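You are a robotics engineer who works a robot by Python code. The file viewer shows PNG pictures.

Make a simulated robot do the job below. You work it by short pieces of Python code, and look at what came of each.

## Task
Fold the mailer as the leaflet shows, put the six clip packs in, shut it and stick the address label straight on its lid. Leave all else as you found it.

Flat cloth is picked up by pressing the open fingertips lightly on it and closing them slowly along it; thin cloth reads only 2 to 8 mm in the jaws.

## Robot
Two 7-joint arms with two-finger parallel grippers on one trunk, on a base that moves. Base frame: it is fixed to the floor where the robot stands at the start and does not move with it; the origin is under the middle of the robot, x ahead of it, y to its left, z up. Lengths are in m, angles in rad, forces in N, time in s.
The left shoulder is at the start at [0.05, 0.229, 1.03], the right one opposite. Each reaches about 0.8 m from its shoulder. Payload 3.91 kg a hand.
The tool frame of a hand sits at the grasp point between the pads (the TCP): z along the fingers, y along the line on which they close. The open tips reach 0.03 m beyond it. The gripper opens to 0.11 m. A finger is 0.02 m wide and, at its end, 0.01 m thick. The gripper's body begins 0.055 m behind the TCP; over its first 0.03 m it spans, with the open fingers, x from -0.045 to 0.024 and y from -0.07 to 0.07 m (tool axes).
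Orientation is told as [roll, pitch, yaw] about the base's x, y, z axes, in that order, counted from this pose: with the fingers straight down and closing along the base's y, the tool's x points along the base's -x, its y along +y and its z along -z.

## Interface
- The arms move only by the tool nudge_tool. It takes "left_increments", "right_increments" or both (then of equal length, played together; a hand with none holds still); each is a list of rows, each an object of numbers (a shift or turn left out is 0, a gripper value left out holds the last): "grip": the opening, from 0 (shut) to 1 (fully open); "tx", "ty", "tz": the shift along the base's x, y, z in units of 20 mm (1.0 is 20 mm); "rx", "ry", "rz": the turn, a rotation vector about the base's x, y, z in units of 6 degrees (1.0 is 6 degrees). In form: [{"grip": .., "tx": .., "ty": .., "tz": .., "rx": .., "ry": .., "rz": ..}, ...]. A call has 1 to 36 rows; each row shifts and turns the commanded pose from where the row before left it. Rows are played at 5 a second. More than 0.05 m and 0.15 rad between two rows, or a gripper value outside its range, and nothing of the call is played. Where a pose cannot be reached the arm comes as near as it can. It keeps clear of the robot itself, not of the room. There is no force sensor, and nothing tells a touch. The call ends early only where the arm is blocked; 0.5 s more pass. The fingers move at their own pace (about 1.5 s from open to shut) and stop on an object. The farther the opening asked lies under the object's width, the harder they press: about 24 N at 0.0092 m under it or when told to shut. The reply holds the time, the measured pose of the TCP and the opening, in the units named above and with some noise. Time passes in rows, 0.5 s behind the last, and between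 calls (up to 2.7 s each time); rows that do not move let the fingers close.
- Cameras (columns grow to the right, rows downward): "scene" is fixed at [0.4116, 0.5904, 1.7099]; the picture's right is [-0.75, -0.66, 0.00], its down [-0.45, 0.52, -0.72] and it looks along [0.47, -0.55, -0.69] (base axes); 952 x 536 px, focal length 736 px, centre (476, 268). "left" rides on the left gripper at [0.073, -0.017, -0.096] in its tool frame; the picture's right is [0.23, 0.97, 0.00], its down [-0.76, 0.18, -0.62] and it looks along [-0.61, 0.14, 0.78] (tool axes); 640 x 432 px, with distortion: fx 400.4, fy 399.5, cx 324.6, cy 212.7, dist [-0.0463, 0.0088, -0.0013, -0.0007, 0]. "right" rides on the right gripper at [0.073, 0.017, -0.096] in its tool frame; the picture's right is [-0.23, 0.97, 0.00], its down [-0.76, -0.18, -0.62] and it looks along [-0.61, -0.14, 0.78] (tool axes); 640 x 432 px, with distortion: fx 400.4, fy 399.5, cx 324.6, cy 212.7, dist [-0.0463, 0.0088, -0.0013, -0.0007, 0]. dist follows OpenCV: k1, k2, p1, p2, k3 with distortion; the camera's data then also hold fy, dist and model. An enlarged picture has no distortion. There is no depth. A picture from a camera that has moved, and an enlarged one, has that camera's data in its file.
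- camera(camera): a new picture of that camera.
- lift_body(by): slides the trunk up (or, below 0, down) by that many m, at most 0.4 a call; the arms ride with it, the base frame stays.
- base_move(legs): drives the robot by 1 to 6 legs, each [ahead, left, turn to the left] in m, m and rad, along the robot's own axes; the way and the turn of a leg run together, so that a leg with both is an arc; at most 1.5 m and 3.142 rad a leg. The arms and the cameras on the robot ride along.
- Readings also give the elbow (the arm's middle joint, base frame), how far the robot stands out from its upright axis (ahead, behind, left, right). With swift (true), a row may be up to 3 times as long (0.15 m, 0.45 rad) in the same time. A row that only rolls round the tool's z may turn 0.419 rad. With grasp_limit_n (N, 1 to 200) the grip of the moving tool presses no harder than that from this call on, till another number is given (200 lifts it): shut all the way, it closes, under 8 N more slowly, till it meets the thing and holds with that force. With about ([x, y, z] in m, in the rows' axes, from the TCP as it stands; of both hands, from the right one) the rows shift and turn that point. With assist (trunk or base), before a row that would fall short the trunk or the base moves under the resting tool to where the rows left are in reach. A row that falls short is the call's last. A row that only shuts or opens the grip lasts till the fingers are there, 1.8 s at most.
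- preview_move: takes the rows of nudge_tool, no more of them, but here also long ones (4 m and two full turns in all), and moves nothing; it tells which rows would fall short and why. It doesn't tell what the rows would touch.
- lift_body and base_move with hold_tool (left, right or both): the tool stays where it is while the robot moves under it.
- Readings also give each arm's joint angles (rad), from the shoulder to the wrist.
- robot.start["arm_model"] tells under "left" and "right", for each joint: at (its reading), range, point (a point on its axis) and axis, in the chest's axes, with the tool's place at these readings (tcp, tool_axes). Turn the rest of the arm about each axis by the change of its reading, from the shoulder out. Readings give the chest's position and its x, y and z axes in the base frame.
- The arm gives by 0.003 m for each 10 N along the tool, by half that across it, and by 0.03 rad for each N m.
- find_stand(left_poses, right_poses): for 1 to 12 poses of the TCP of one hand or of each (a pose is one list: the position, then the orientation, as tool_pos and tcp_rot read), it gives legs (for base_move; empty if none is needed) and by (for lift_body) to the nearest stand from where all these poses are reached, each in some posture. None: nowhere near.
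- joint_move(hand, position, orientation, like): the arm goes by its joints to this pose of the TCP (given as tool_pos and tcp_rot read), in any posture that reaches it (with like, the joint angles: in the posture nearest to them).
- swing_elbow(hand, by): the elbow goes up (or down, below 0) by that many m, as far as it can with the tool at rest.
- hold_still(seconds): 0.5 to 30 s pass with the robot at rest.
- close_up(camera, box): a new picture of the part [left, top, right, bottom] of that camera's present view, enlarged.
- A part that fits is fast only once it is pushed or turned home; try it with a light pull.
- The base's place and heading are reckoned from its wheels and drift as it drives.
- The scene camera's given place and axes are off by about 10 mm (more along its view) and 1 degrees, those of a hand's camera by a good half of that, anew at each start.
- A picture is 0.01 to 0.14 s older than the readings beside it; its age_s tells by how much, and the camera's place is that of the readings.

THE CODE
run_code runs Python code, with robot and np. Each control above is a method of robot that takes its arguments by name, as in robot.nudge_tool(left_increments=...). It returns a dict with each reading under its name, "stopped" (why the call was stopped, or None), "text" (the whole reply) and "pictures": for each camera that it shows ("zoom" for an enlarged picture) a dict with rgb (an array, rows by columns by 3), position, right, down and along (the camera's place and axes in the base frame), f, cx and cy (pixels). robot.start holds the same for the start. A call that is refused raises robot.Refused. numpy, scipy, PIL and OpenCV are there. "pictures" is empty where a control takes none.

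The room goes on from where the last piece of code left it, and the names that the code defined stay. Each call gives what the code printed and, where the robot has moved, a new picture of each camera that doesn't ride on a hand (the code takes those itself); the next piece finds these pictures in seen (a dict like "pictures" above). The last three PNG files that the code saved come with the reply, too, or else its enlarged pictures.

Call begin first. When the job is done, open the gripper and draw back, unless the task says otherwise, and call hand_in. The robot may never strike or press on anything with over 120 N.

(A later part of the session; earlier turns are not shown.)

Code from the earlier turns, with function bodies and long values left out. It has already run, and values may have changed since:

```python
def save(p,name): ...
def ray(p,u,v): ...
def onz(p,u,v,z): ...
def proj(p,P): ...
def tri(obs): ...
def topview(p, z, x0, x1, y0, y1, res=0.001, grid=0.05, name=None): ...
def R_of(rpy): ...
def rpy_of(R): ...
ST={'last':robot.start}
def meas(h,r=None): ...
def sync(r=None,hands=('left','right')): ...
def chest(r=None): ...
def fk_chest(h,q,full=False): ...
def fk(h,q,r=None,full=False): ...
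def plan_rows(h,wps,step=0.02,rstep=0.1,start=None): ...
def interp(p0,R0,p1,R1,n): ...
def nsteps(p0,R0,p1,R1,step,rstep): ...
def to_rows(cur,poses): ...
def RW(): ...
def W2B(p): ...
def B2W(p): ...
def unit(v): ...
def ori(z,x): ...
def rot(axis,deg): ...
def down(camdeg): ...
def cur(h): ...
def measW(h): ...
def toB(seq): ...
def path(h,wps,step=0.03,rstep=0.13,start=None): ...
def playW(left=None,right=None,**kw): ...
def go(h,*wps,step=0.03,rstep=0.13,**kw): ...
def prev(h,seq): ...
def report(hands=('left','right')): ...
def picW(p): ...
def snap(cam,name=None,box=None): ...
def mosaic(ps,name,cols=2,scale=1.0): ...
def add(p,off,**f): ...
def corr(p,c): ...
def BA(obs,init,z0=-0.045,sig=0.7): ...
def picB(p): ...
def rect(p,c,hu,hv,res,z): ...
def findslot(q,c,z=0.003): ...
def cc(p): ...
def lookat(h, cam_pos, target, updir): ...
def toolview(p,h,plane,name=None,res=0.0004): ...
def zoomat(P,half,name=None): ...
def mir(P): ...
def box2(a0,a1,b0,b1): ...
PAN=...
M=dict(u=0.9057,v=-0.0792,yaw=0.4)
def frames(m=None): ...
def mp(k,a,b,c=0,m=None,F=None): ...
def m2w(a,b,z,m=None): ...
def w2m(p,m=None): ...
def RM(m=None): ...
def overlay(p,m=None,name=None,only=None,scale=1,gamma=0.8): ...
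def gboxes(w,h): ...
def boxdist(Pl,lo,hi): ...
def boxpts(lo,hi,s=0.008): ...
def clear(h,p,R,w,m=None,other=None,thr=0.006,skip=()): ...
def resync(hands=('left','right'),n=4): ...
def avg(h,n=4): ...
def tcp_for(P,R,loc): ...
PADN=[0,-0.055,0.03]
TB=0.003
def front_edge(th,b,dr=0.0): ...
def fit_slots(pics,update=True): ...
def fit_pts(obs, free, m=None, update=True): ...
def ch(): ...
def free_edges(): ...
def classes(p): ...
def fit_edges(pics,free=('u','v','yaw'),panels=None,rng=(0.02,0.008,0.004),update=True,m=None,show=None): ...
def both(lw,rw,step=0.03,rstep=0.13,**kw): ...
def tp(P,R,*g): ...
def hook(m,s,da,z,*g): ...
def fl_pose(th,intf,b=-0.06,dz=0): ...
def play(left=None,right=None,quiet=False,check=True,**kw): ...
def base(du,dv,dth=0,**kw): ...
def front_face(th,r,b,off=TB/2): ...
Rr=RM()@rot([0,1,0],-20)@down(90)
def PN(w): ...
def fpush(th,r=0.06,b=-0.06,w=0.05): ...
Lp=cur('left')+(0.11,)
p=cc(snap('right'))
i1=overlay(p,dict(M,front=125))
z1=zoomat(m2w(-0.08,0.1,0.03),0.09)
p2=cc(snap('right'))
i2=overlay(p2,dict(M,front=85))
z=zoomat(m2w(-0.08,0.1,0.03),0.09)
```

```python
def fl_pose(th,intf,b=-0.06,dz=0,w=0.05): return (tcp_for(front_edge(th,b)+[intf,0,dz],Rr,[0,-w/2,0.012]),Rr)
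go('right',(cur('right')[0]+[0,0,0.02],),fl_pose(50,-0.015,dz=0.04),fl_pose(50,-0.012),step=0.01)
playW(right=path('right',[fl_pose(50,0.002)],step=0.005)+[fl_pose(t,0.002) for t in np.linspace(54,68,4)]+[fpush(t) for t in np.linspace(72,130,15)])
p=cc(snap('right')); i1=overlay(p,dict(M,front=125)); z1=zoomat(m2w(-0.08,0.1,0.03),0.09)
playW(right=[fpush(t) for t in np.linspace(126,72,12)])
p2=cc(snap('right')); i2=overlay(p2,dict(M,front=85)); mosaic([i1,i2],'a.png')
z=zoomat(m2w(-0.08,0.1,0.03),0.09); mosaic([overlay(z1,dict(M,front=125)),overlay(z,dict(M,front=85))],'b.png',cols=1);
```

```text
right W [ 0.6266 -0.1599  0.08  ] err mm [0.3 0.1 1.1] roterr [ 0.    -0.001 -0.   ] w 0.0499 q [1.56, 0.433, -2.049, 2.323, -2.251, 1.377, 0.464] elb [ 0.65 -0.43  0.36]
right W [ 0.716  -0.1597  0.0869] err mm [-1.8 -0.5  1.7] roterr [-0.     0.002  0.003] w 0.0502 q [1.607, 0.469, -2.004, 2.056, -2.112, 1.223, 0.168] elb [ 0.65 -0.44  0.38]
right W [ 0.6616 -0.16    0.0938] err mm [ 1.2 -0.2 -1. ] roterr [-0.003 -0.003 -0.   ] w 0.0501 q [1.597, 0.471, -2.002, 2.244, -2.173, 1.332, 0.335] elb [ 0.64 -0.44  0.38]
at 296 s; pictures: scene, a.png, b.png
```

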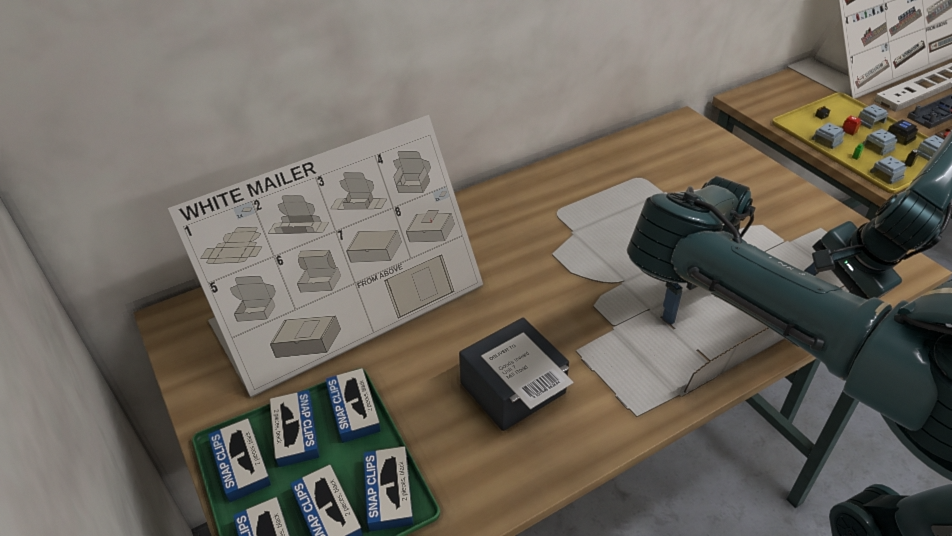

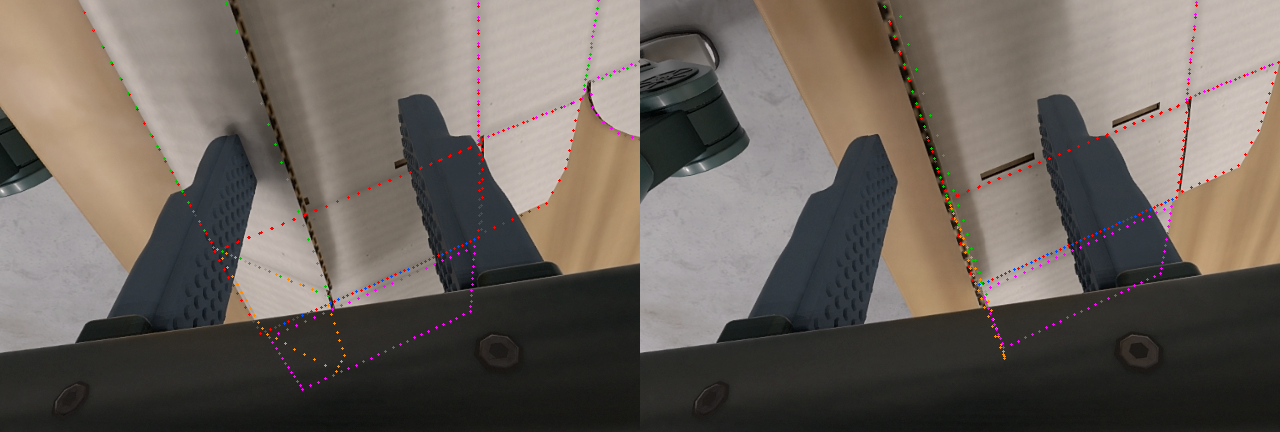

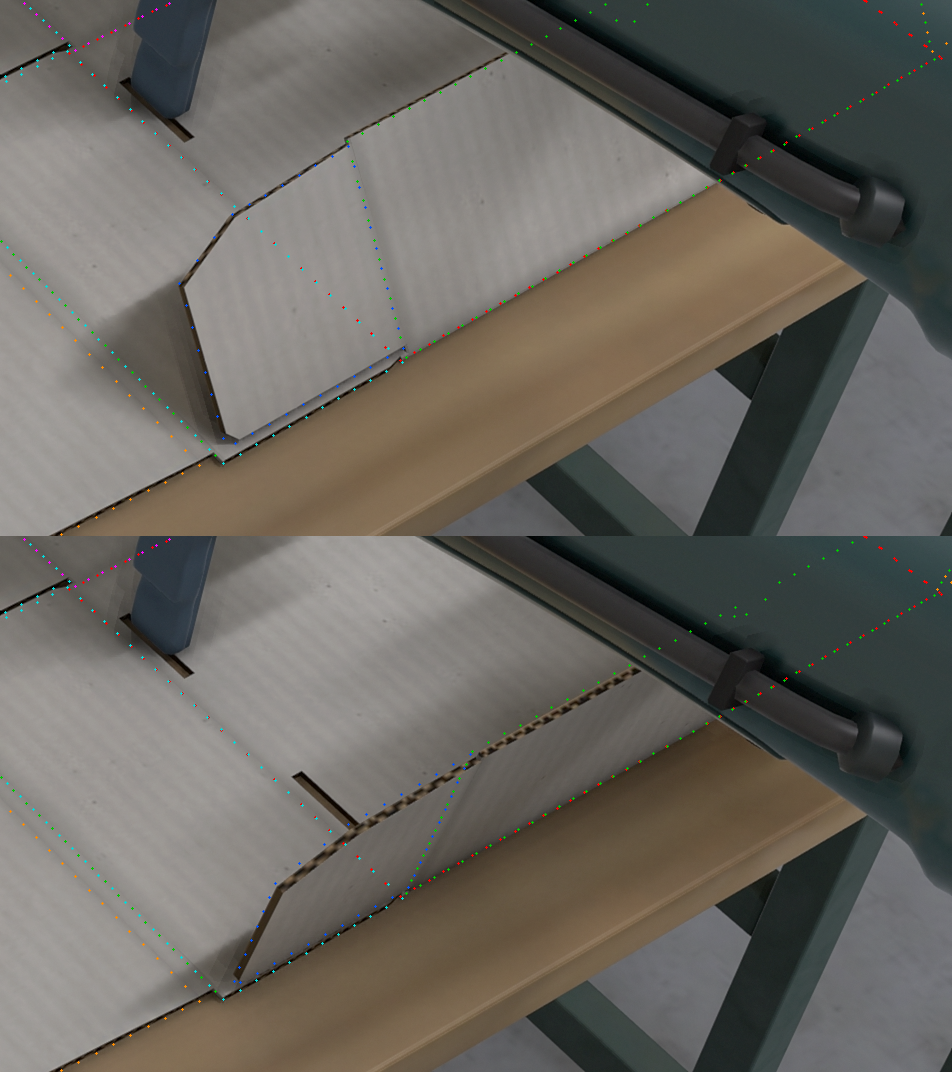

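```python
playW(right=[fpush(t) for t in np.linspace(76,139,16)])
z1=zoomat(m2w(-0.08,0.1,0.03),0.09)
playW(right=[fpush(t) for t in np.linspace(134,76,12)])
p2=cc(snap('right')); i2=overlay(p2,dict(M,front=90),name='a.png',scale=1.5)
z=zoomat(m2w(-0.08,0.1,0.03),0.09); mosaic([overlay(z1,dict(M,front=134)),overlay(z,dict(M,front=90))],'b.png',cols=1);
```

```text
right W [ 0.7231 -0.1597  0.0821] err mm [-1.7 -0.6  3.4] roterr [-0.001  0.003 -0.   ] w 0.0505 q [1.574, 0.464, -2.002, 2.018, -2.133, 1.213, 0.148] elb [ 0.65 -0.44  0.38]
right W [ 0.6644 -0.1596  0.0959] err mm [-0.   0.2 -0.2] roterr [-0.003 -0.002 -0.   ] w 0.0499 q [1.576, 0.473, -1.997, 2.227, -2.187, 1.333, 0.321] elb [ 0.65 -0.44  0.38]
at 302 s; pictures: scene, a.png, b.png
```

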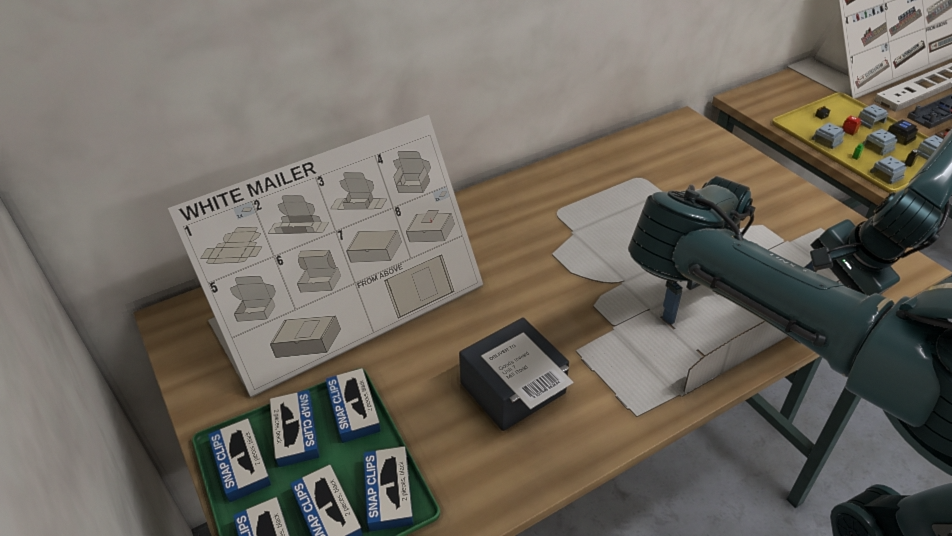

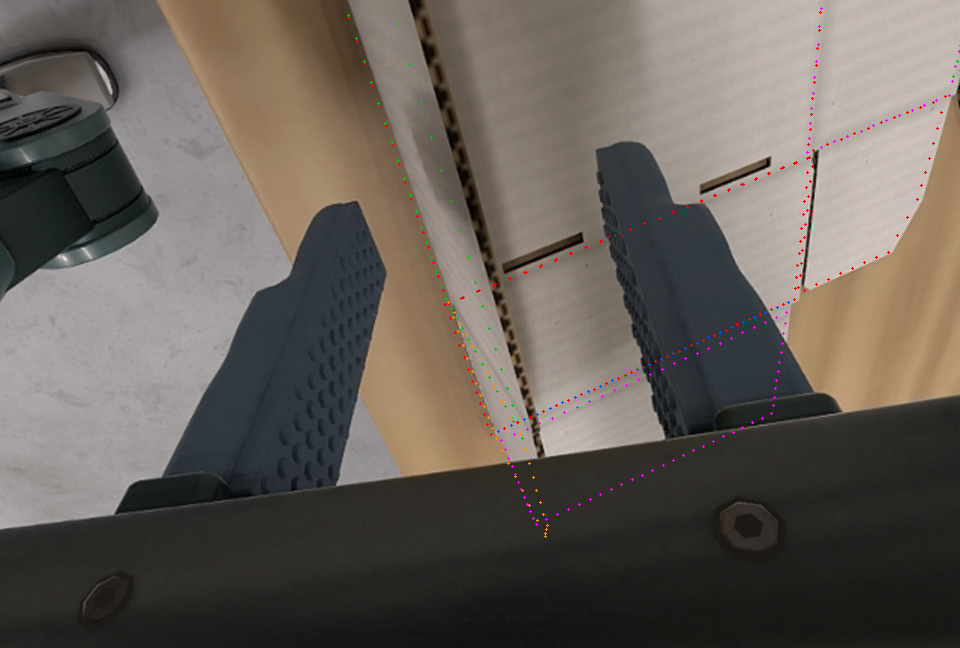

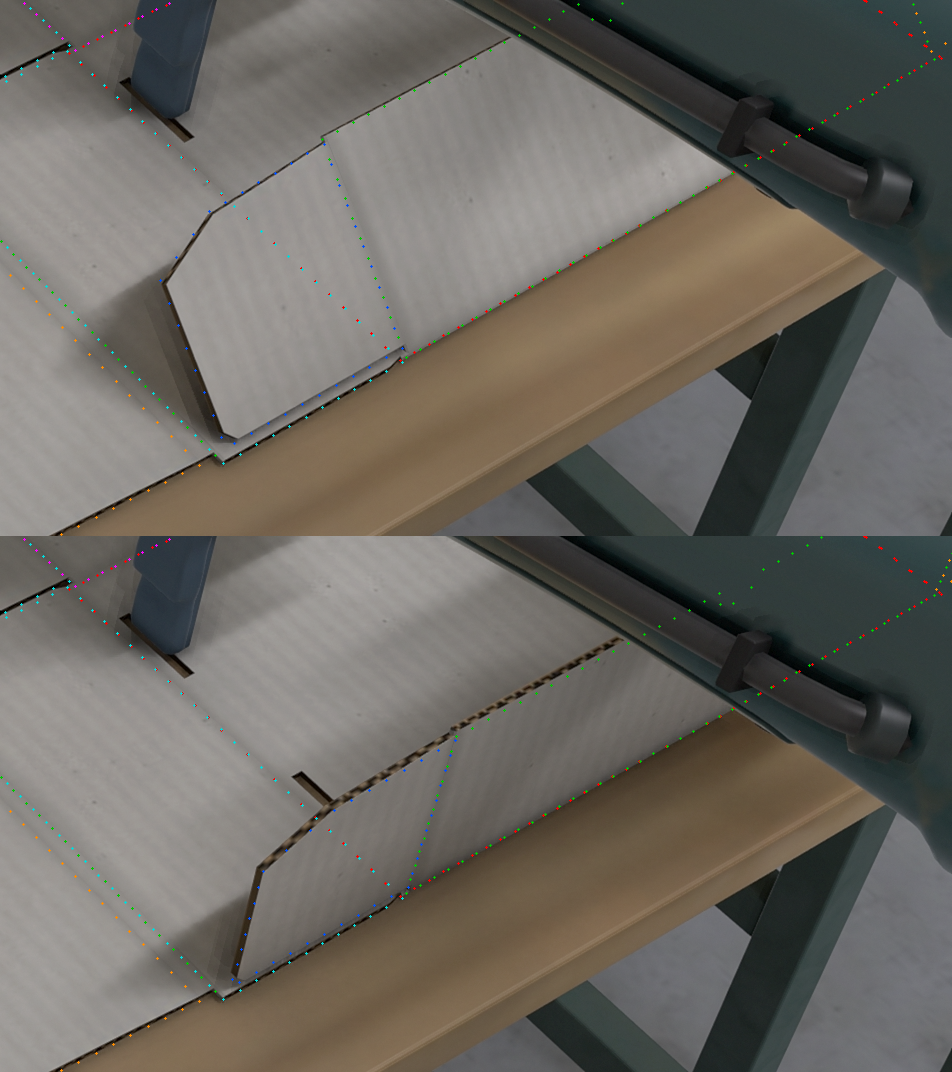

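```python
M['front']=92
go('right',(cur('right')[0]+[0,0,0.04],),([0.68,-0.28,0.17],down(40),1.0))
go('left',(cur('left')[0]+[0,0,0.11],),([0.66,0.0,0.15],down(-90)),([0.62,-0.03,0.15],down(180)))
base(0.11,0)
Rl=RM()@down(180); pin=m2w(-0.03,0.05,TB)
go('left',tp(pin+[0,0,0.10],Rl),tp(pin+[0,0,0.03],Rl))
Rr=RM()@rot([1,0,0],4)@down(0); print(Rr)
go('right',(tcp_for(m2w(0.25,-0.19,0.06),Rr,[0,0.055,0.03]),Rr))
pl,pr=cc(snap('left')),cc(snap('right')); fit_edges([pr],rng=(0.008,0.004),update=False); fit_slots([pl],update=False)
mosaic([overlay(pl),overlay(pr)],'a.png')
```

```text
right W [ 0.68   -0.2798  0.1699] err mm [ 0.   0.2 -0.1] roterr [-0.003  0.001  0.002] w 0.1102 q [1.703, 0.93, -1.813, 2.159, -1.578, 1.417, 0.522] elb [ 0.56 -0.55  0.41]
left W [ 0.6222 -0.029   0.1501] err mm [2.2 1.  0.1] roterr [ 0.001 -0.004 -0.001] w 0.11 q [1.756, 0.428, -1.913, 2.183, -1.585, 1.26, -1.417] elb [0.64 0.26 0.43]
chest [ 0.4159 -0.0865  0.3839] heading 0.0040000000000000036
left W [ 0.7162 -0.0508  0.0633] err mm [ 0.6 -1.6  0.3] roterr [ 0.002  0.002 -0.008] w 0.11 q [1.573, 0.307, -2.04, 2.087, -1.812, 1.166, -1.312] elb [0.77 0.22 0.38]
[[ 0.9999  0.0101 -0.0007]
 [ 0.0101 -0.9975  0.0698]
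 [ 0.     -0.0698 -0.9976]]
right W [ 0.9988 -0.2366  0.094 ] err mm [ 1.4 -2.9  0.2] roterr [-0.002 -0.001  0.   ] w 0.1102 q [1.454, 0.396, -1.74, 1.066, -1.508, 1.288, 0.656] elb [ 0.76 -0.42  0.35]
fit {'u': 0.7461, 'v': -0.098, 'yaw': 0.5343} n 29 med 0.34 {'beL': 1, 'beR': 13, 'flL': 1, 'flR': 14}
few slots [[0.0418 0.1192]] [[0.7863 0.0204]]
at 318 s; pictures: scene, a.png
```

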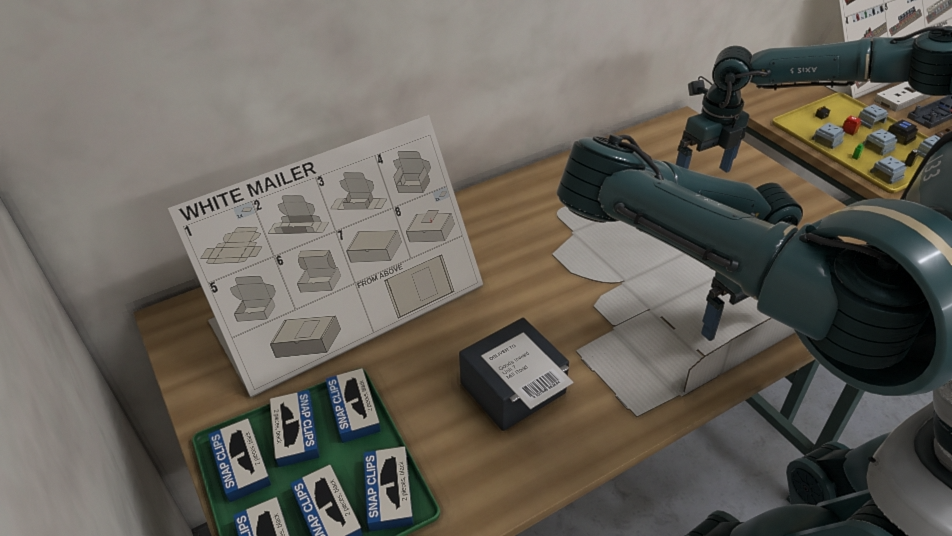

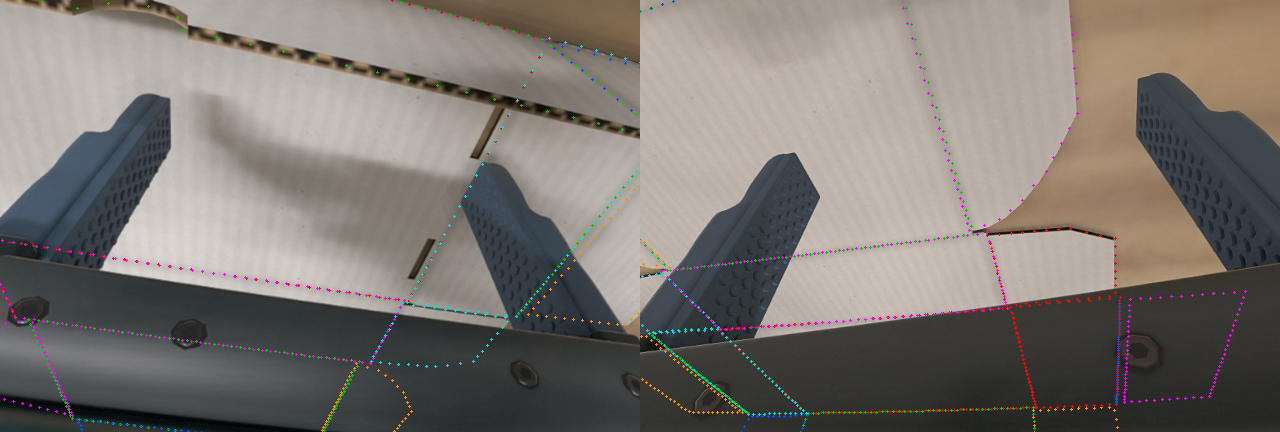

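```python
go('left',tp(pin+[0,0,0.006],Rl)); go('left',tp(pin+[0,0,-0.008],Rl),step=0.004)
PO=[0,0.055,0.03]
def flap_pose(db,z,tilt,a=0.25):
    R=RM()@rot([1,0,0],tilt)@down(0); return (tcp_for(m2w(a,-0.18+db,z),R,PO),R)
go('right',flap_pose(-0.004,0.01,4)); go('right',flap_pose(-0.004,-0.001,4),step=0.003)
go('right',flap_pose(0.0055,-0.001,4),step=0.002)
p=cc(snap('right')); i1=overlay(p)
seq=[flap_pose(db,z,t) for db,z,t in [(0.0065,0.002,8),(0.0075,0.005,15),(0.0085,0.008,22),(0.0095,0.011,29),(0.0105,0.014,36),(0.012,0.016,43),(0.0135,0.018,50),(0.016,0.018,55)]]
playW(right=seq)
p=cc(snap('right')); i2=overlay(p); mosaic([i1,i2],'a.png'); z=zoomat(m2w(0.25,-0.15,0.0),0.08); overlay(z,name='b.png');
```

```text
left W [ 0.7154 -0.0482  0.0383] err mm [-0.2  1.  -0.7] roterr [0.001 0.001 0.002] w 0.11 q [1.525, 0.297, -2.073, 2.056, -1.869, 1.143, -1.297] elb [0.76 0.22 0.36]
left W [ 0.7154 -0.0473  0.0335] err mm [-0.1  2.   8.5] roterr [ 0.001 -0.001  0.002] w 0.11 q [1.511, 0.293, -2.08, 2.042, -1.883, 1.136, -1.299] elb [0.77 0.22 0.36]
right W [ 0.997  -0.2274  0.0445] err mm [-0.4  0.3  0.7] roterr [-0.002 -0.001  0.002] w 0.1102 q [1.386, 0.349, -1.759, 0.997, -1.525, 1.223, 0.639] elb [ 0.76 -0.4   0.33]
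right W [ 0.9954 -0.2279  0.0342] err mm [-2.  -0.3  1.4] roterr [-0.005 -0.    -0.004] w 0.1102 q [1.368, 0.34, -1.763, 0.977, -1.532, 1.211, 0.635] elb [ 0.76 -0.4   0.32]
right W [ 0.9977 -0.222   0.0347] err mm [ 0.4 -3.9  1.9] roterr [-0.015 -0.001 -0.002] w 0.1102 q [1.368, 0.319, -1.766, 0.963, -1.539, 1.216, 0.646] elb [ 0.76 -0.39  0.32]
right W [ 0.9951 -0.254   0.0819] err mm [-2.6 -0.6  1.6] roterr [-0.001 -0.007 -0.002] w 0.1102 q [1.091, 0.576, -1.255, 0.864, -0.906, 1.229, -0.049] elb [ 0.71 -0.47  0.26]
at 325 s; pictures: scene, a.png, b.png
```

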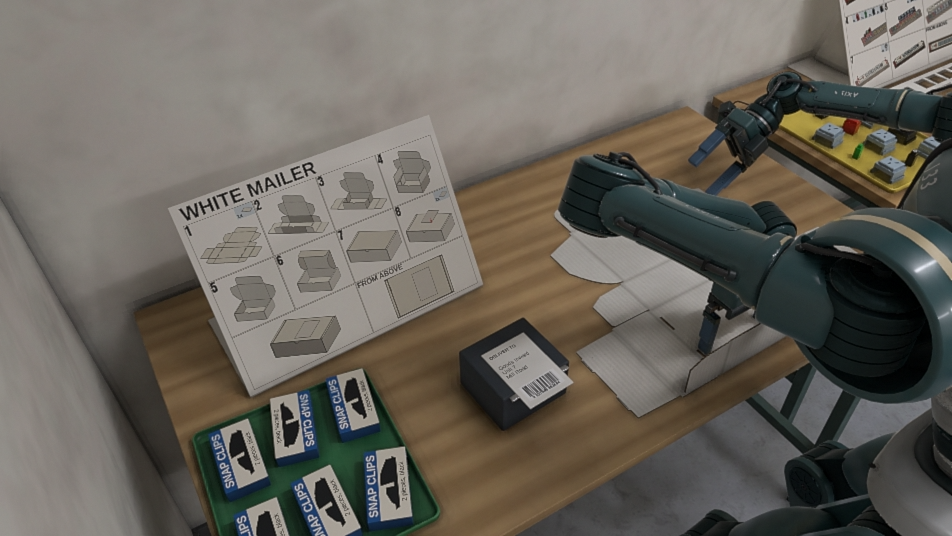

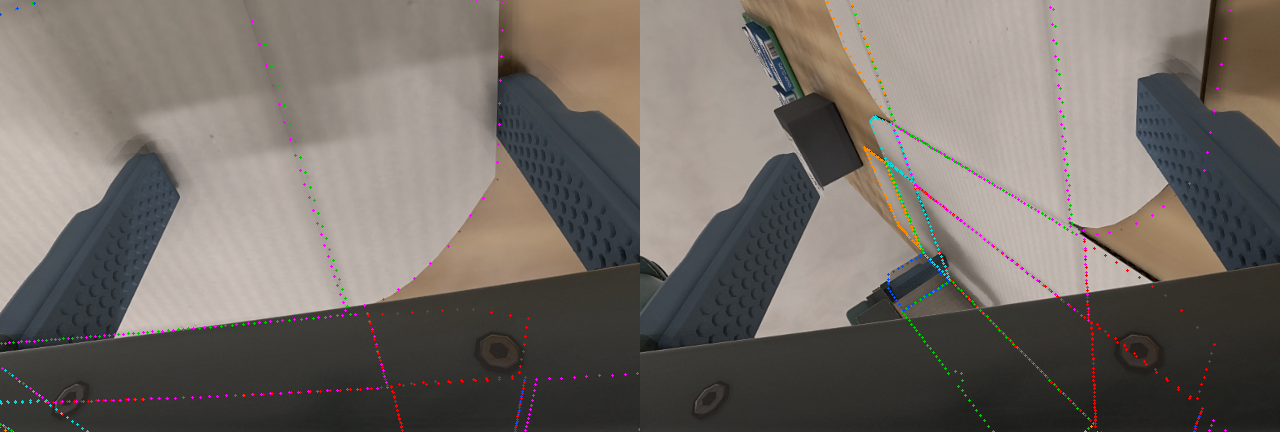

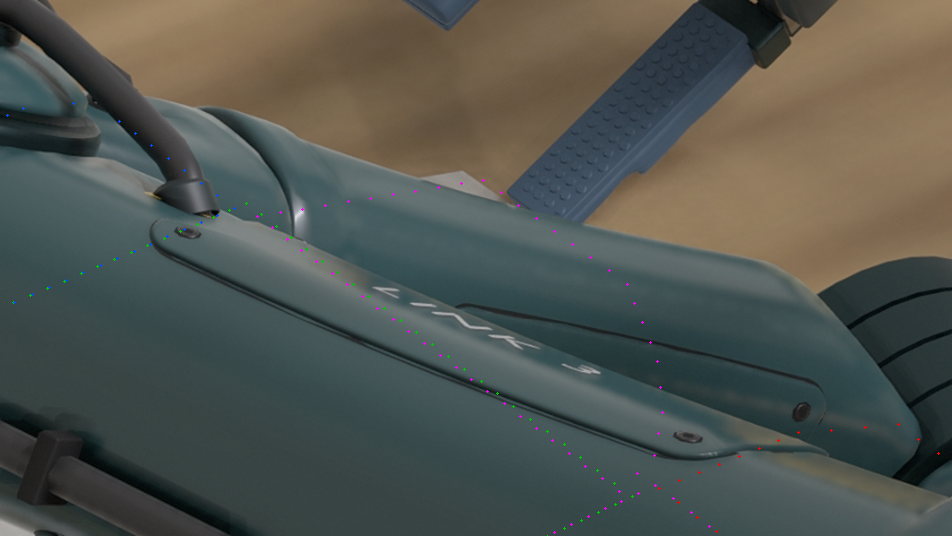

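```python
go('right',flap_pose(-0.03,0.03,55))
go('left',tp(pin+[0,0,0.12],Rl),tp(m2w(-0.06,-0.02,0.14),RM()@down(-90),0.4))
robot.hold_still(seconds=1)
pl,pr=cc(snap('left')),cc(snap('right')); z=zoomat([0.85,-0.1,0.0],0.24)
fit_edges([z,pr,pl],rng=(0.012,0.006,0.004)); fit_slots([pl,z],update=False)
mosaic([overlay(pl),overlay(pr)],'a.png'); overlay(z,name='b.png');
```

```text
right W [ 0.9957 -0.3008  0.0928] err mm [-2.4 -1.4  0.5] roterr [-0.001 -0.009 -0.002] w 0.1102 q [1.108, 0.632, -1.234, 0.813, -0.888, 1.323, -0.103] elb [ 0.7  -0.48  0.27]
left W [ 0.6866 -0.1203  0.1696] err mm [ 0.3 -0.8 -0.4] roterr [ 0.003  0.    -0.002] w 0.0441 q [1.763, 0.105, -1.805, 2.077, -1.503, 1.293, 0.374] elb [0.77 0.16 0.44]
fit {'u': 0.7482, 'v': -0.0977, 'yaw': 1.466} n 223 med 0.57 {'base': 16, 'front': 19, 'beL': 40, 'lid': 2, 'tuck': 41, 'flL': 30, 'flR': 13, 'outL': 5, 'inL': 31, 'back': 1, 'beR': 10}
few slots [[0.0418 0.1192]
 [0.0418 0.1192]] [[0.7872 0.0219]
 [0.7872 0.0222]]
at 331 s; pictures: scene, a.png, b.png
```

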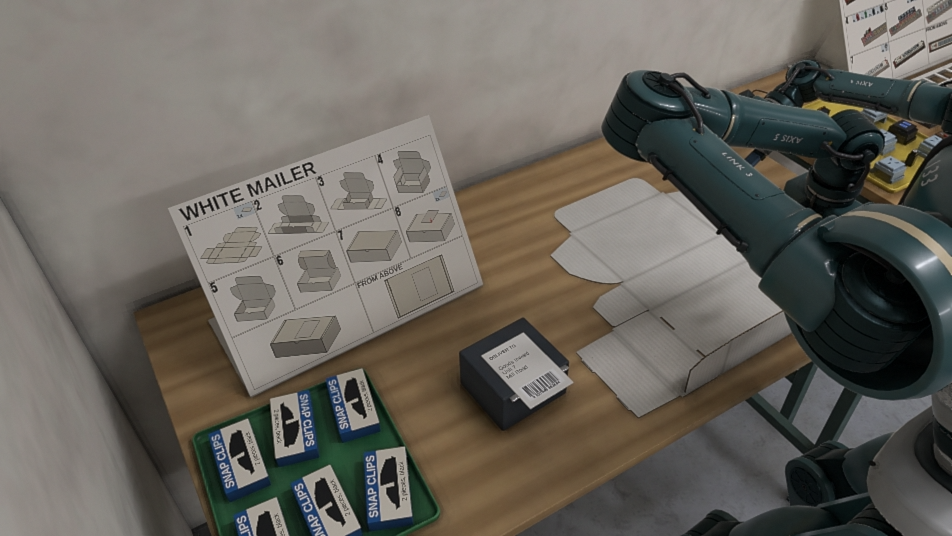

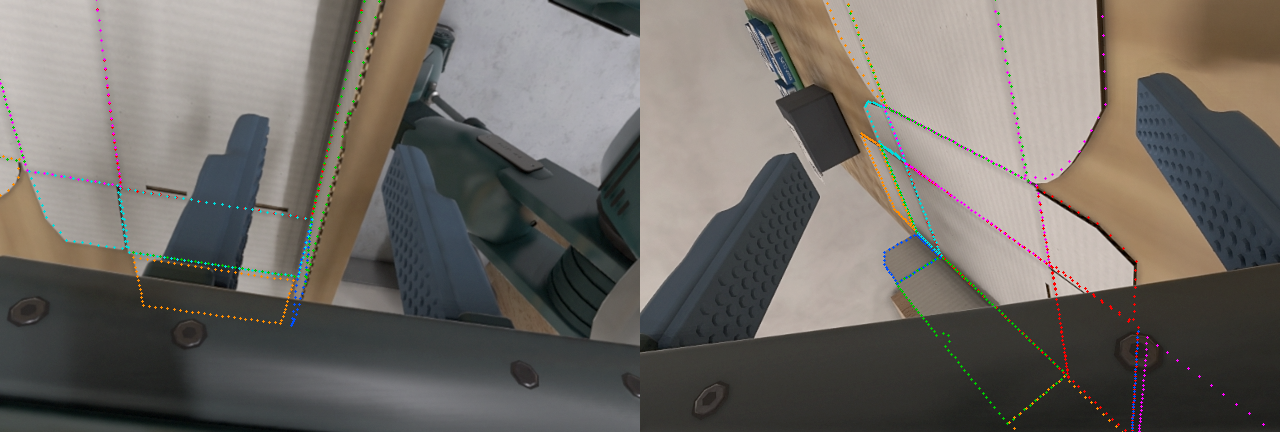

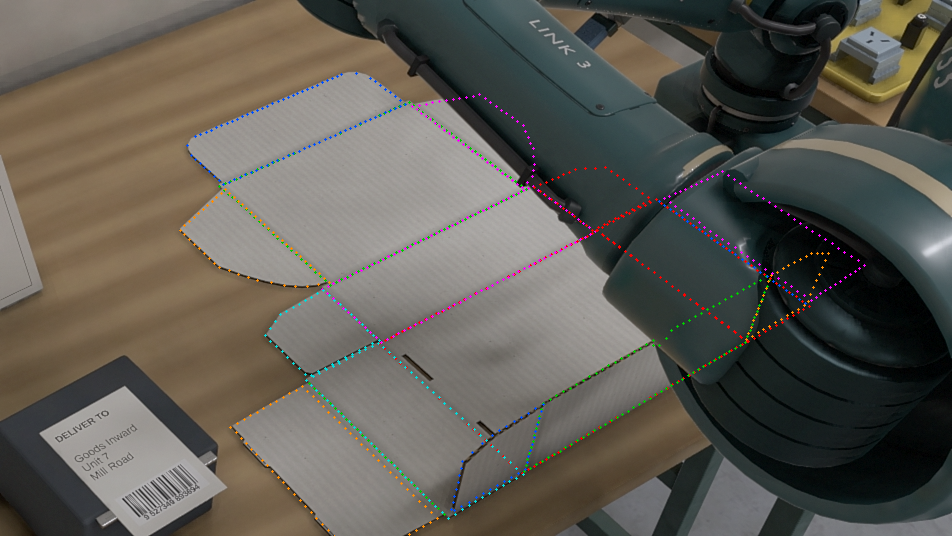

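```python
M['front']=91
Rg=RM()@down(-90); gp=m2w(-0.0785,-0.035,0.040)
go('left',tp(gp+[0,0,0.06],Rg),tp(gp,Rg),step=0.015)
p0,R0=cur('left')
playW(left=[(p0,R0,0.0)],grasp_limit_n=20); robot.hold_still(seconds=1); ST['last']=robot.hold_still(seconds=0.5); report(('left',))
def about(p,R,c,ax,deg):
    Q=rot(ax,deg); return (np.array(c)+Q@(p-np.array(c)),Q@R)
c=m2w(0,0.195,0.0); ax=RM()@[-1,0,0]
playW(left=[about(p0,R0,c,ax,d) for d in np.linspace(0,9,10)[1:]])
pr=cc(snap('right')); overlay(pr,name='a.png'); z=zoomat([0.85,-0.1,0.0],0.24); overlay(z,name='b.png');
```

```text
left W [ 0.6705 -0.1344  0.07  ] err mm [-0.1  0.3  0. ] roterr [0.005 0.002 0.001] w 0.0441 q [1.578, -0.016, -2.005, 1.984, -1.745, 1.173, 0.485] elb [0.77 0.12 0.38]
left W [ 0.6709 -0.1326  0.0685] err mm [ 0.2  2.1 -1.5] roterr [0.005 0.    0.001] w 0.0027 q [1.578, -0.016, -2.007, 1.988, -1.747, 1.173, 0.489] elb [0.77 0.12 0.38]
left W [ 0.6709 -0.1326  0.0685] err mm [ 0.2  2.1 -1.5] roterr [ 0.005  0.    -0.   ] w 0.0026 q [1.578, -0.016, -2.007, 1.988, -1.749, 1.173, 0.489] elb [0.77 0.12 0.38]
left W [ 0.6685 -0.1208  0.1056] err mm [-1.8  0.1  0.5] roterr [ 0.002  0.    -0.001] w 0.0026 q [1.637, 0.147, -1.951, 2.162, -1.81, 1.089, 0.513] elb [0.78 0.17 0.4 ]
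at 339 s; pictures: scene, a.png, b.png
```

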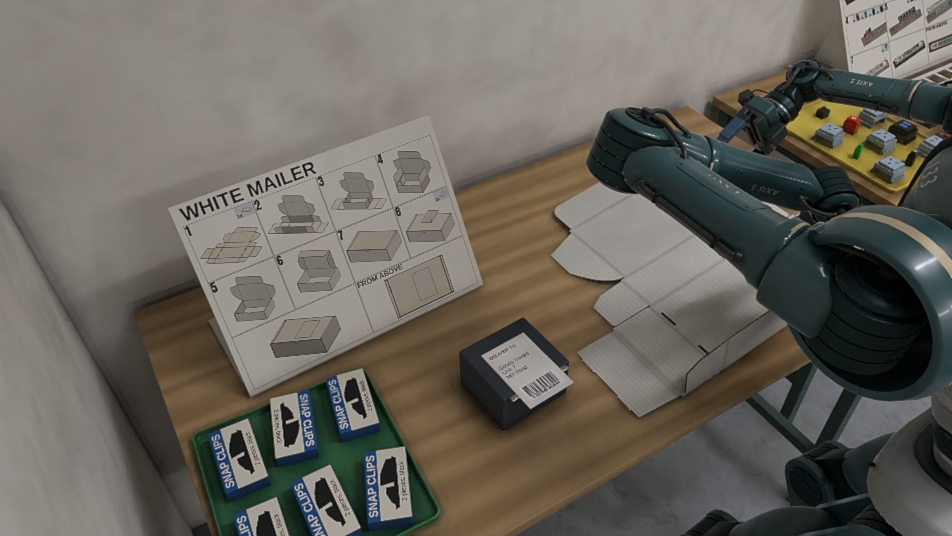

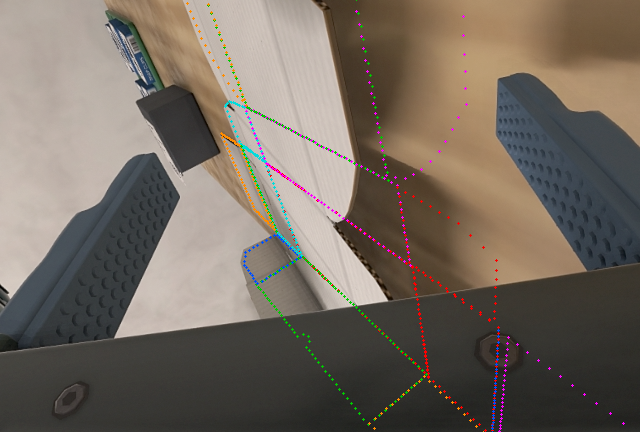

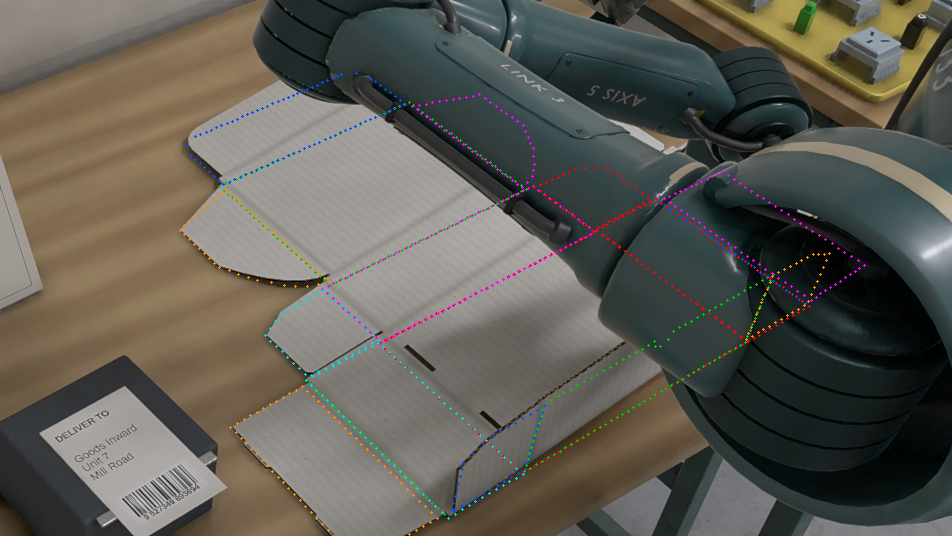

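```python
w=[flap_pose(-0.02,0.018,78,a=0.24),flap_pose(0.074,0.016,78,a=0.24)]
print(clear('right',*w[1],0.11,skip=PAN.keys()))
go('right',*w,step=0.012)
pr=cc(snap('right')); i1=overlay(pr)
playW(left=[about(p0,R0,c,ax,d) for d in np.linspace(9,0,10)[1:]])
pr=cc(snap('right')); i2=overlay(pr); mosaic([i1,i2],'a.png')
```

```text
{}
Traceback (most recent call last):
  File "code54", line 4, in <module>
    go('right',*w,step=0.012)
    ~~^^^^^^^^^^^^^^^^^^^^^^^
  File "code11", line 25, in go
    def go(h,*wps,step=0.03,rstep=0.13,**kw): return playW(**{h:path(h,wps,step,rstep)},**kw)
                                                     ~~~~~^^^^^^^^^^^^^^^^^^^^^^^^^^^^^^^^^^^
  File "code11", line 24, in playW
    def playW(left=None,right=None,**kw): return play(toB(left),toB(right),**kw)
                                                 ~~~~^^^^^^^^^^^^^^^^^^^^^^^^^^^
  File "code42", line 10, in play
    if 'every row is in reach' not in t or 'short' in t: raise RuntimeError('preview (%d rows, every %d): '%(n,k)+t)
                                                         ^^^^^^^^^^^^^^^^^^^^^^^^^^^^^^^^^^^^^^^^^^^^^^^^^^^^^^^^^^^
RuntimeError: preview (12 rows, every 1): right hand would fall short: row 4 (row 4: the arm is stretched; short by 0.004 m and 0.07 rad; another posture of the arm reaches the last pose; with assist the robot looks for a place from which the rows are in reach)
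at 339 s; pictures: scene
```

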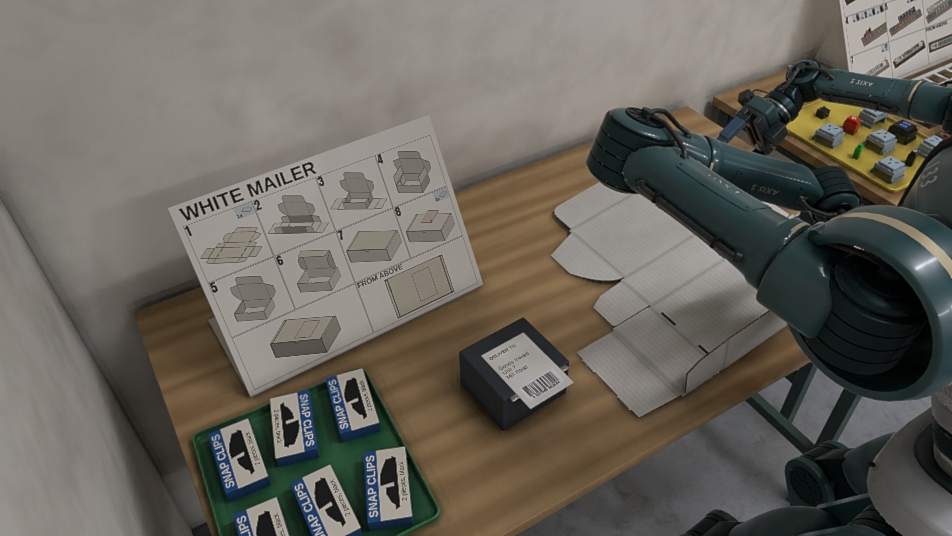

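```python
def flap_pose(db,z,tilt,a=0.25,yaw=0):
    R=RM()@rot([0,0,1],yaw)@rot([1,0,0],tilt)@down(0); return (tcp_for(m2w(a,-0.18+db,z),R,PO),R)
w=[flap_pose(-0.02,0.018,78,a=0.225,yaw=-12),flap_pose(0.072,0.016,78,a=0.24,yaw=-12)]
print(clear('right',*w[1],0.11,dict(M,lid=6,flR=12)))
go('right',*w,step=0.012)
pr=cc(snap('right')); i1=overlay(pr)
playW(left=[about(p0,R0,c,ax,d) for d in np.linspace(9,0,10)[1:]])
pr=cc(snap('right')); i2=overlay(pr); mosaic([i1,i2],'a.png')
```

```text
{'tip+/lid': -5.6, 'tip+/flR': -5.8, 'fin+/flR': -8.2, 'car+/flR': 0.6}
right W [ 0.9852 -0.2177  0.0762] err mm [-2.4 -0.5  0.2] roterr [-0.001 -0.002  0.   ] w 0.1102 q [0.833, 0.574, -1.047, 0.958, -0.62, 1.051, -0.215] elb [ 0.67 -0.47  0.21]
left W [ 0.6701 -0.1349  0.0698] err mm [-0.6 -0.2 -0.2] roterr [-0.002  0.001  0.001] w 0.0028 q [1.583, -0.014, -2.002, 1.993, -1.745, 1.173, 0.492] elb [0.78 0.12 0.38]
at 344 s; pictures: scene, a.png
```

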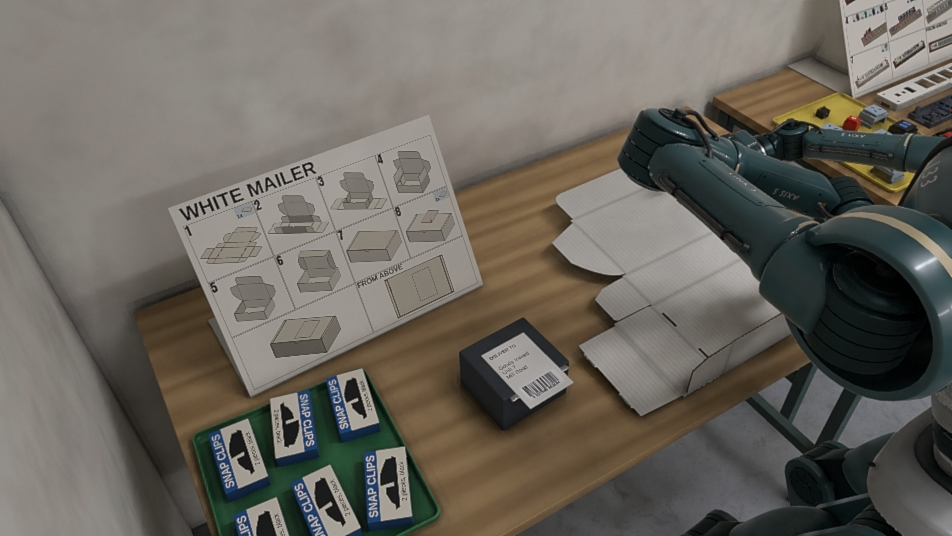

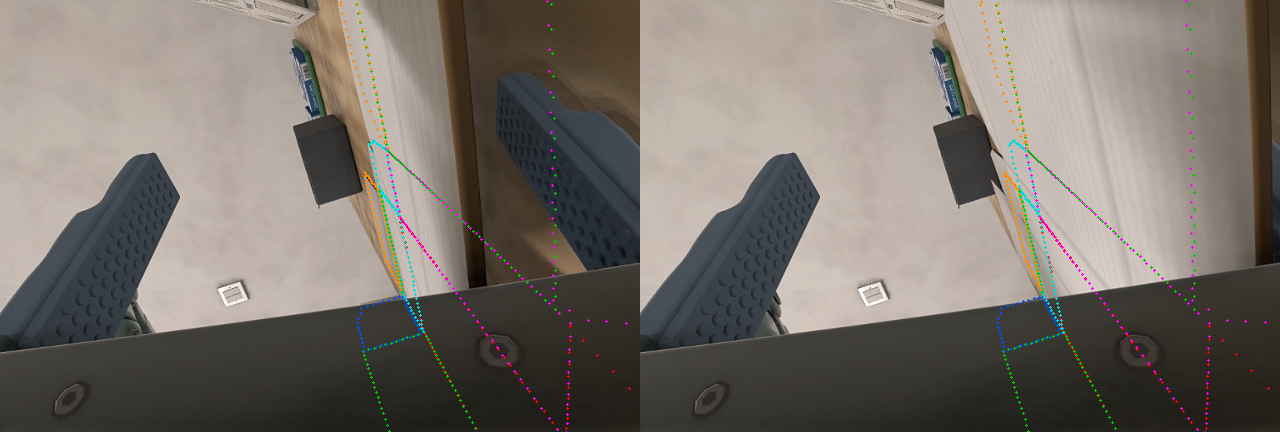

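```python
playW(left=[(p0,R0,0.4)]); robot.hold_still(seconds=0.5)
Rl=RM()@down(180); pin=m2w(-0.03,0.05,TB)
go('left',(p0+[0,0,0.07],R0),tp(pin+[0,0,0.11],Rl,1.0),tp(pin+[0,0,0.025],Rl))
go('left',tp(pin+[0,0,-0.007],Rl),step=0.005)
pl=cc(snap('left')); z=zoomat([0.85,-0.1,0.0],0.24); fit_edges([z,pl],panels=['inL','outL','inR','outR'],rng=(0.008,0.004),update=False); fit_slots([pl,z],update=False)
mosaic([overlay(z),overlay(pl)],'a.png',cols=1)
pr0,Rr0=cur('right'); hb=m2w(0.0795,0,TB/2); axb=RM()@[0,-1,0]
seq=[about(pr0,Rr0,hb,axb,d) for d in np.linspace(0,85,18)[1:]]
print(prev('right',seq))
for s in seq[3::4]: print(s[0], s[0]-0.19*s[1][:,2], clear('right',*s,0.11,other=cur('left')+(0.11,),skip=['lid','flR']))
```

```text
left W [ 0.6702 -0.1351  0.0697] err mm [-0.4 -0.4 -0.3] roterr [-0.004  0.001  0.002] w 0.0437 q [1.581, -0.014, -2.002, 1.995, -1.749, 1.173, 0.494] elb [0.78 0.12 0.38]
left W [ 0.7143 -0.0456  0.0575] err mm [-2.7  2.8 -0.5] roterr [-0.006 -0.    -0.002] w 0.1099 q [1.588, 0.3, -2.084, 2.091, -1.827, 1.122, -1.274] elb [0.77 0.22 0.38]
left W [ 0.716  -0.0481  0.033 ] err mm [-0.9  0.4  7. ] roterr [ 0.    -0.005  0.001] w 0.1098 q [1.534, 0.278, -2.115, 2.039, -1.881, 1.101, -1.272] elb [0.77 0.21 0.36]
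fit {'u': 0.7437, 'v': -0.0997, 'yaw': 0.6736} n 29 med 0.33 {'outL': 9, 'inL': 15}
few slots [[0.0418 0.1192]] [[0.785  0.0223]]
every row is in reach
[ 0.9527 -0.218   0.1252] [ 0.9075 -0.401   0.1491] {}
[ 0.9031 -0.2193  0.1594] [ 0.8527 -0.4024  0.1648] {}
[ 0.8447 -0.2208  0.1745] [ 0.7959 -0.4039  0.1608] {}
[ 0.7847 -0.2223  0.1688] [ 0.7438 -0.4052  0.1376] {}
at 351 s; pictures: scene, a.png
```

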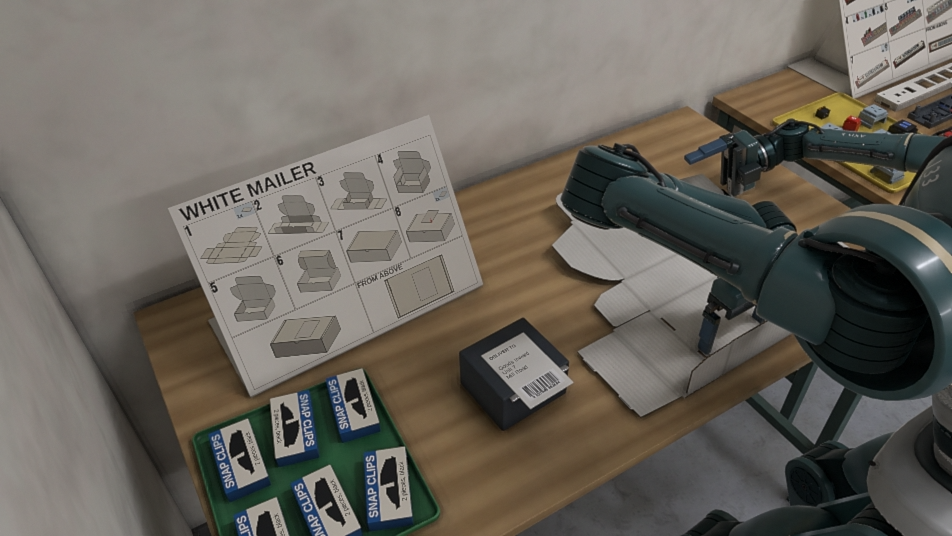

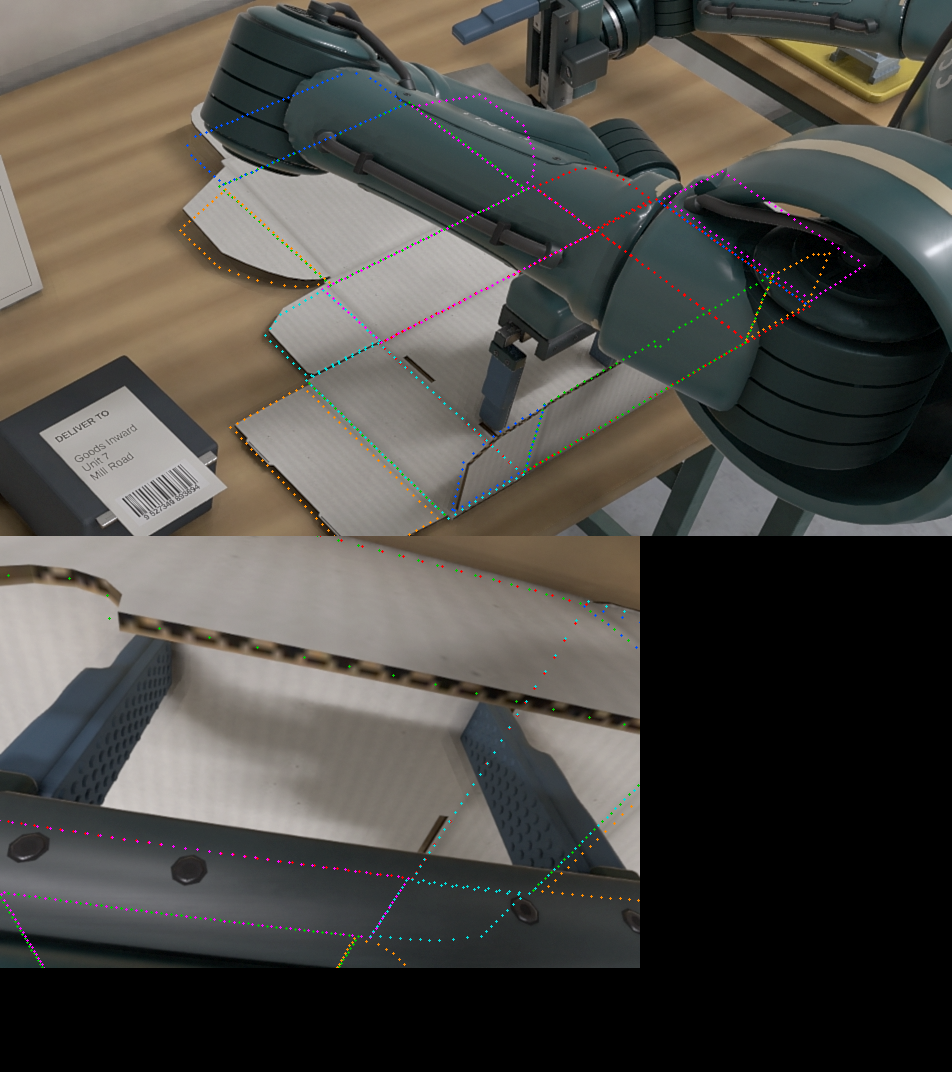

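```python
def lid_pose(d,tilt=86):
    p,R=flap_pose(0.076,0.016,tilt,a=0.24,yaw=-8); return about(p,R,hb,axb,d)
playW(right=[lid_pose(d,min(86,78+d*0.6)) for d in np.linspace(0,45,13)[1:]])
z=zoomat([0.85,-0.05,0.08],0.2); overlay(z,dict(M,back=45,lid=8),name='a.png'); pr=cc(snap('right')); overlay(pr,dict(M,back=45,lid=8),name='b.png');
```

```text
right W [ 0.8895 -0.2244  0.1618] err mm [-1.9 -0.4 -1.2] roterr [-0.008 -0.003 -0.005] w 0.1102 q [0.506, 0.794, -0.733, 1.517, -0.548, 1.004, -0.916] elb [ 0.59 -0.53  0.19]
at 354 s; pictures: scene, a.png, b.png
```

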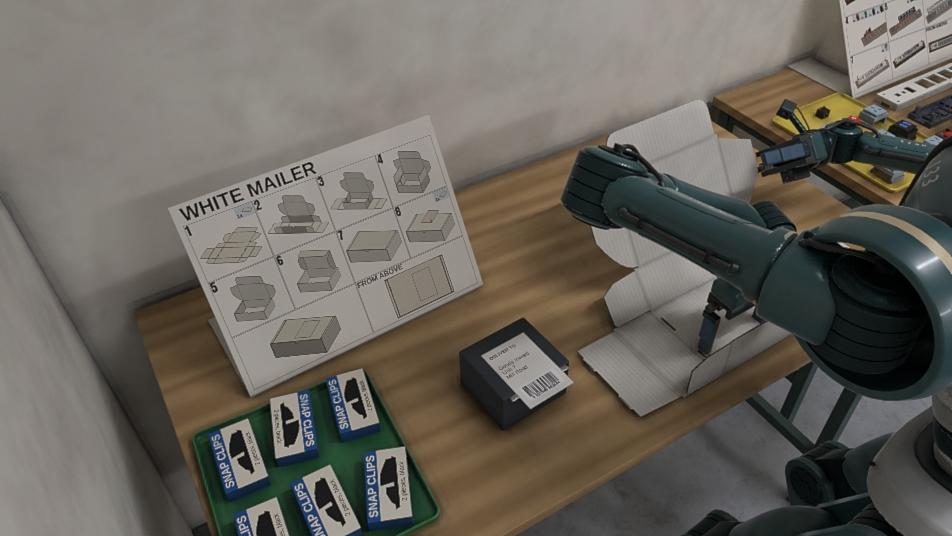

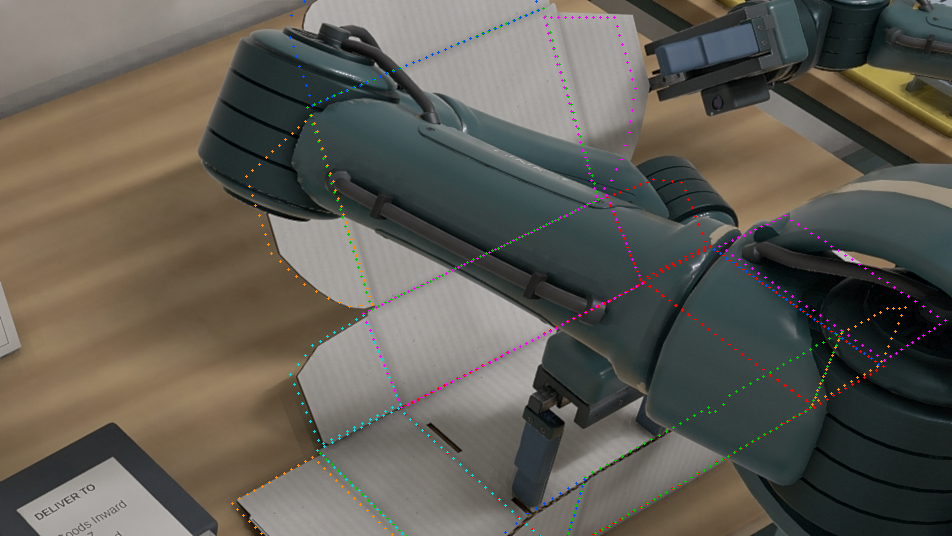

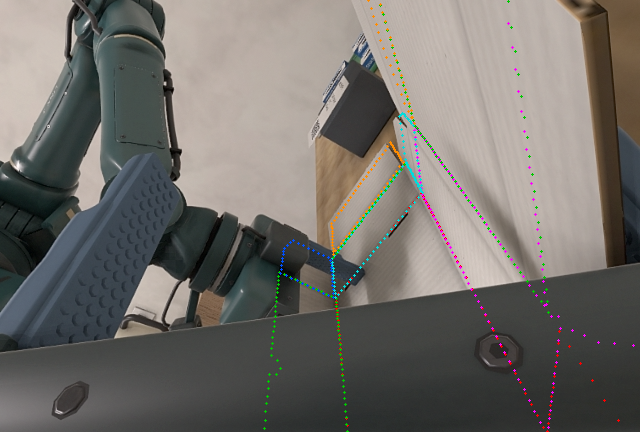

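```python
playW(right=[lid_pose(d) for d in np.linspace(45,90,13)[1:]])
z=zoomat([0.8,-0.05,0.12],0.2); i1=overlay(z,dict(M,back=90,lid=12)); pr=cc(snap('right')); overlay(pr,dict(M,back=90,lid=12),name='b.png')
playW(right=[lid_pose(d) for d in np.linspace(90,30,13)[1:]])
z=zoomat([0.8,-0.05,0.12],0.2); m=fit_edges([z],free=('back','lid','flR','flL'),m=dict(M,back=48,lid=0),rng=(0.025,0.012,0.006,0.004),panels=['back','lid','flL','flR','tuck','beL','beR'],update=False); i2=overlay(z,m); mosaic([i1,i2],'a.png',cols=1)
```

```text
right W [ 0.7577 -0.2272  0.1604] err mm [-1.9  0.1  2. ] roterr [ 0.    -0.004 -0.003] w 0.1102 q [-0.01, 0.885, -0.422, 1.888, -0.555, 1.033, -1.782] elb [ 0.48 -0.55  0.18]
right W [ 0.9295 -0.2231  0.1421] err mm [-1.7 -0.2  0.3] roterr [0.001 0.001 0.004] w 0.1102 q [0.646, 0.71, -0.836, 1.295, -0.545, 1.072, -0.689] elb [ 0.63 -0.51  0.2 ]
fit {'back': 52.7402, 'lid': -3.7642, 'flR': -0.0412, 'flL': -0.9015} n 42 med 0.65 {'beL': 12, 'lid': 1, 'tuck': 3, 'flL': 8, 'flR': 9}
at 359 s; pictures: scene, b.png, a.png
```

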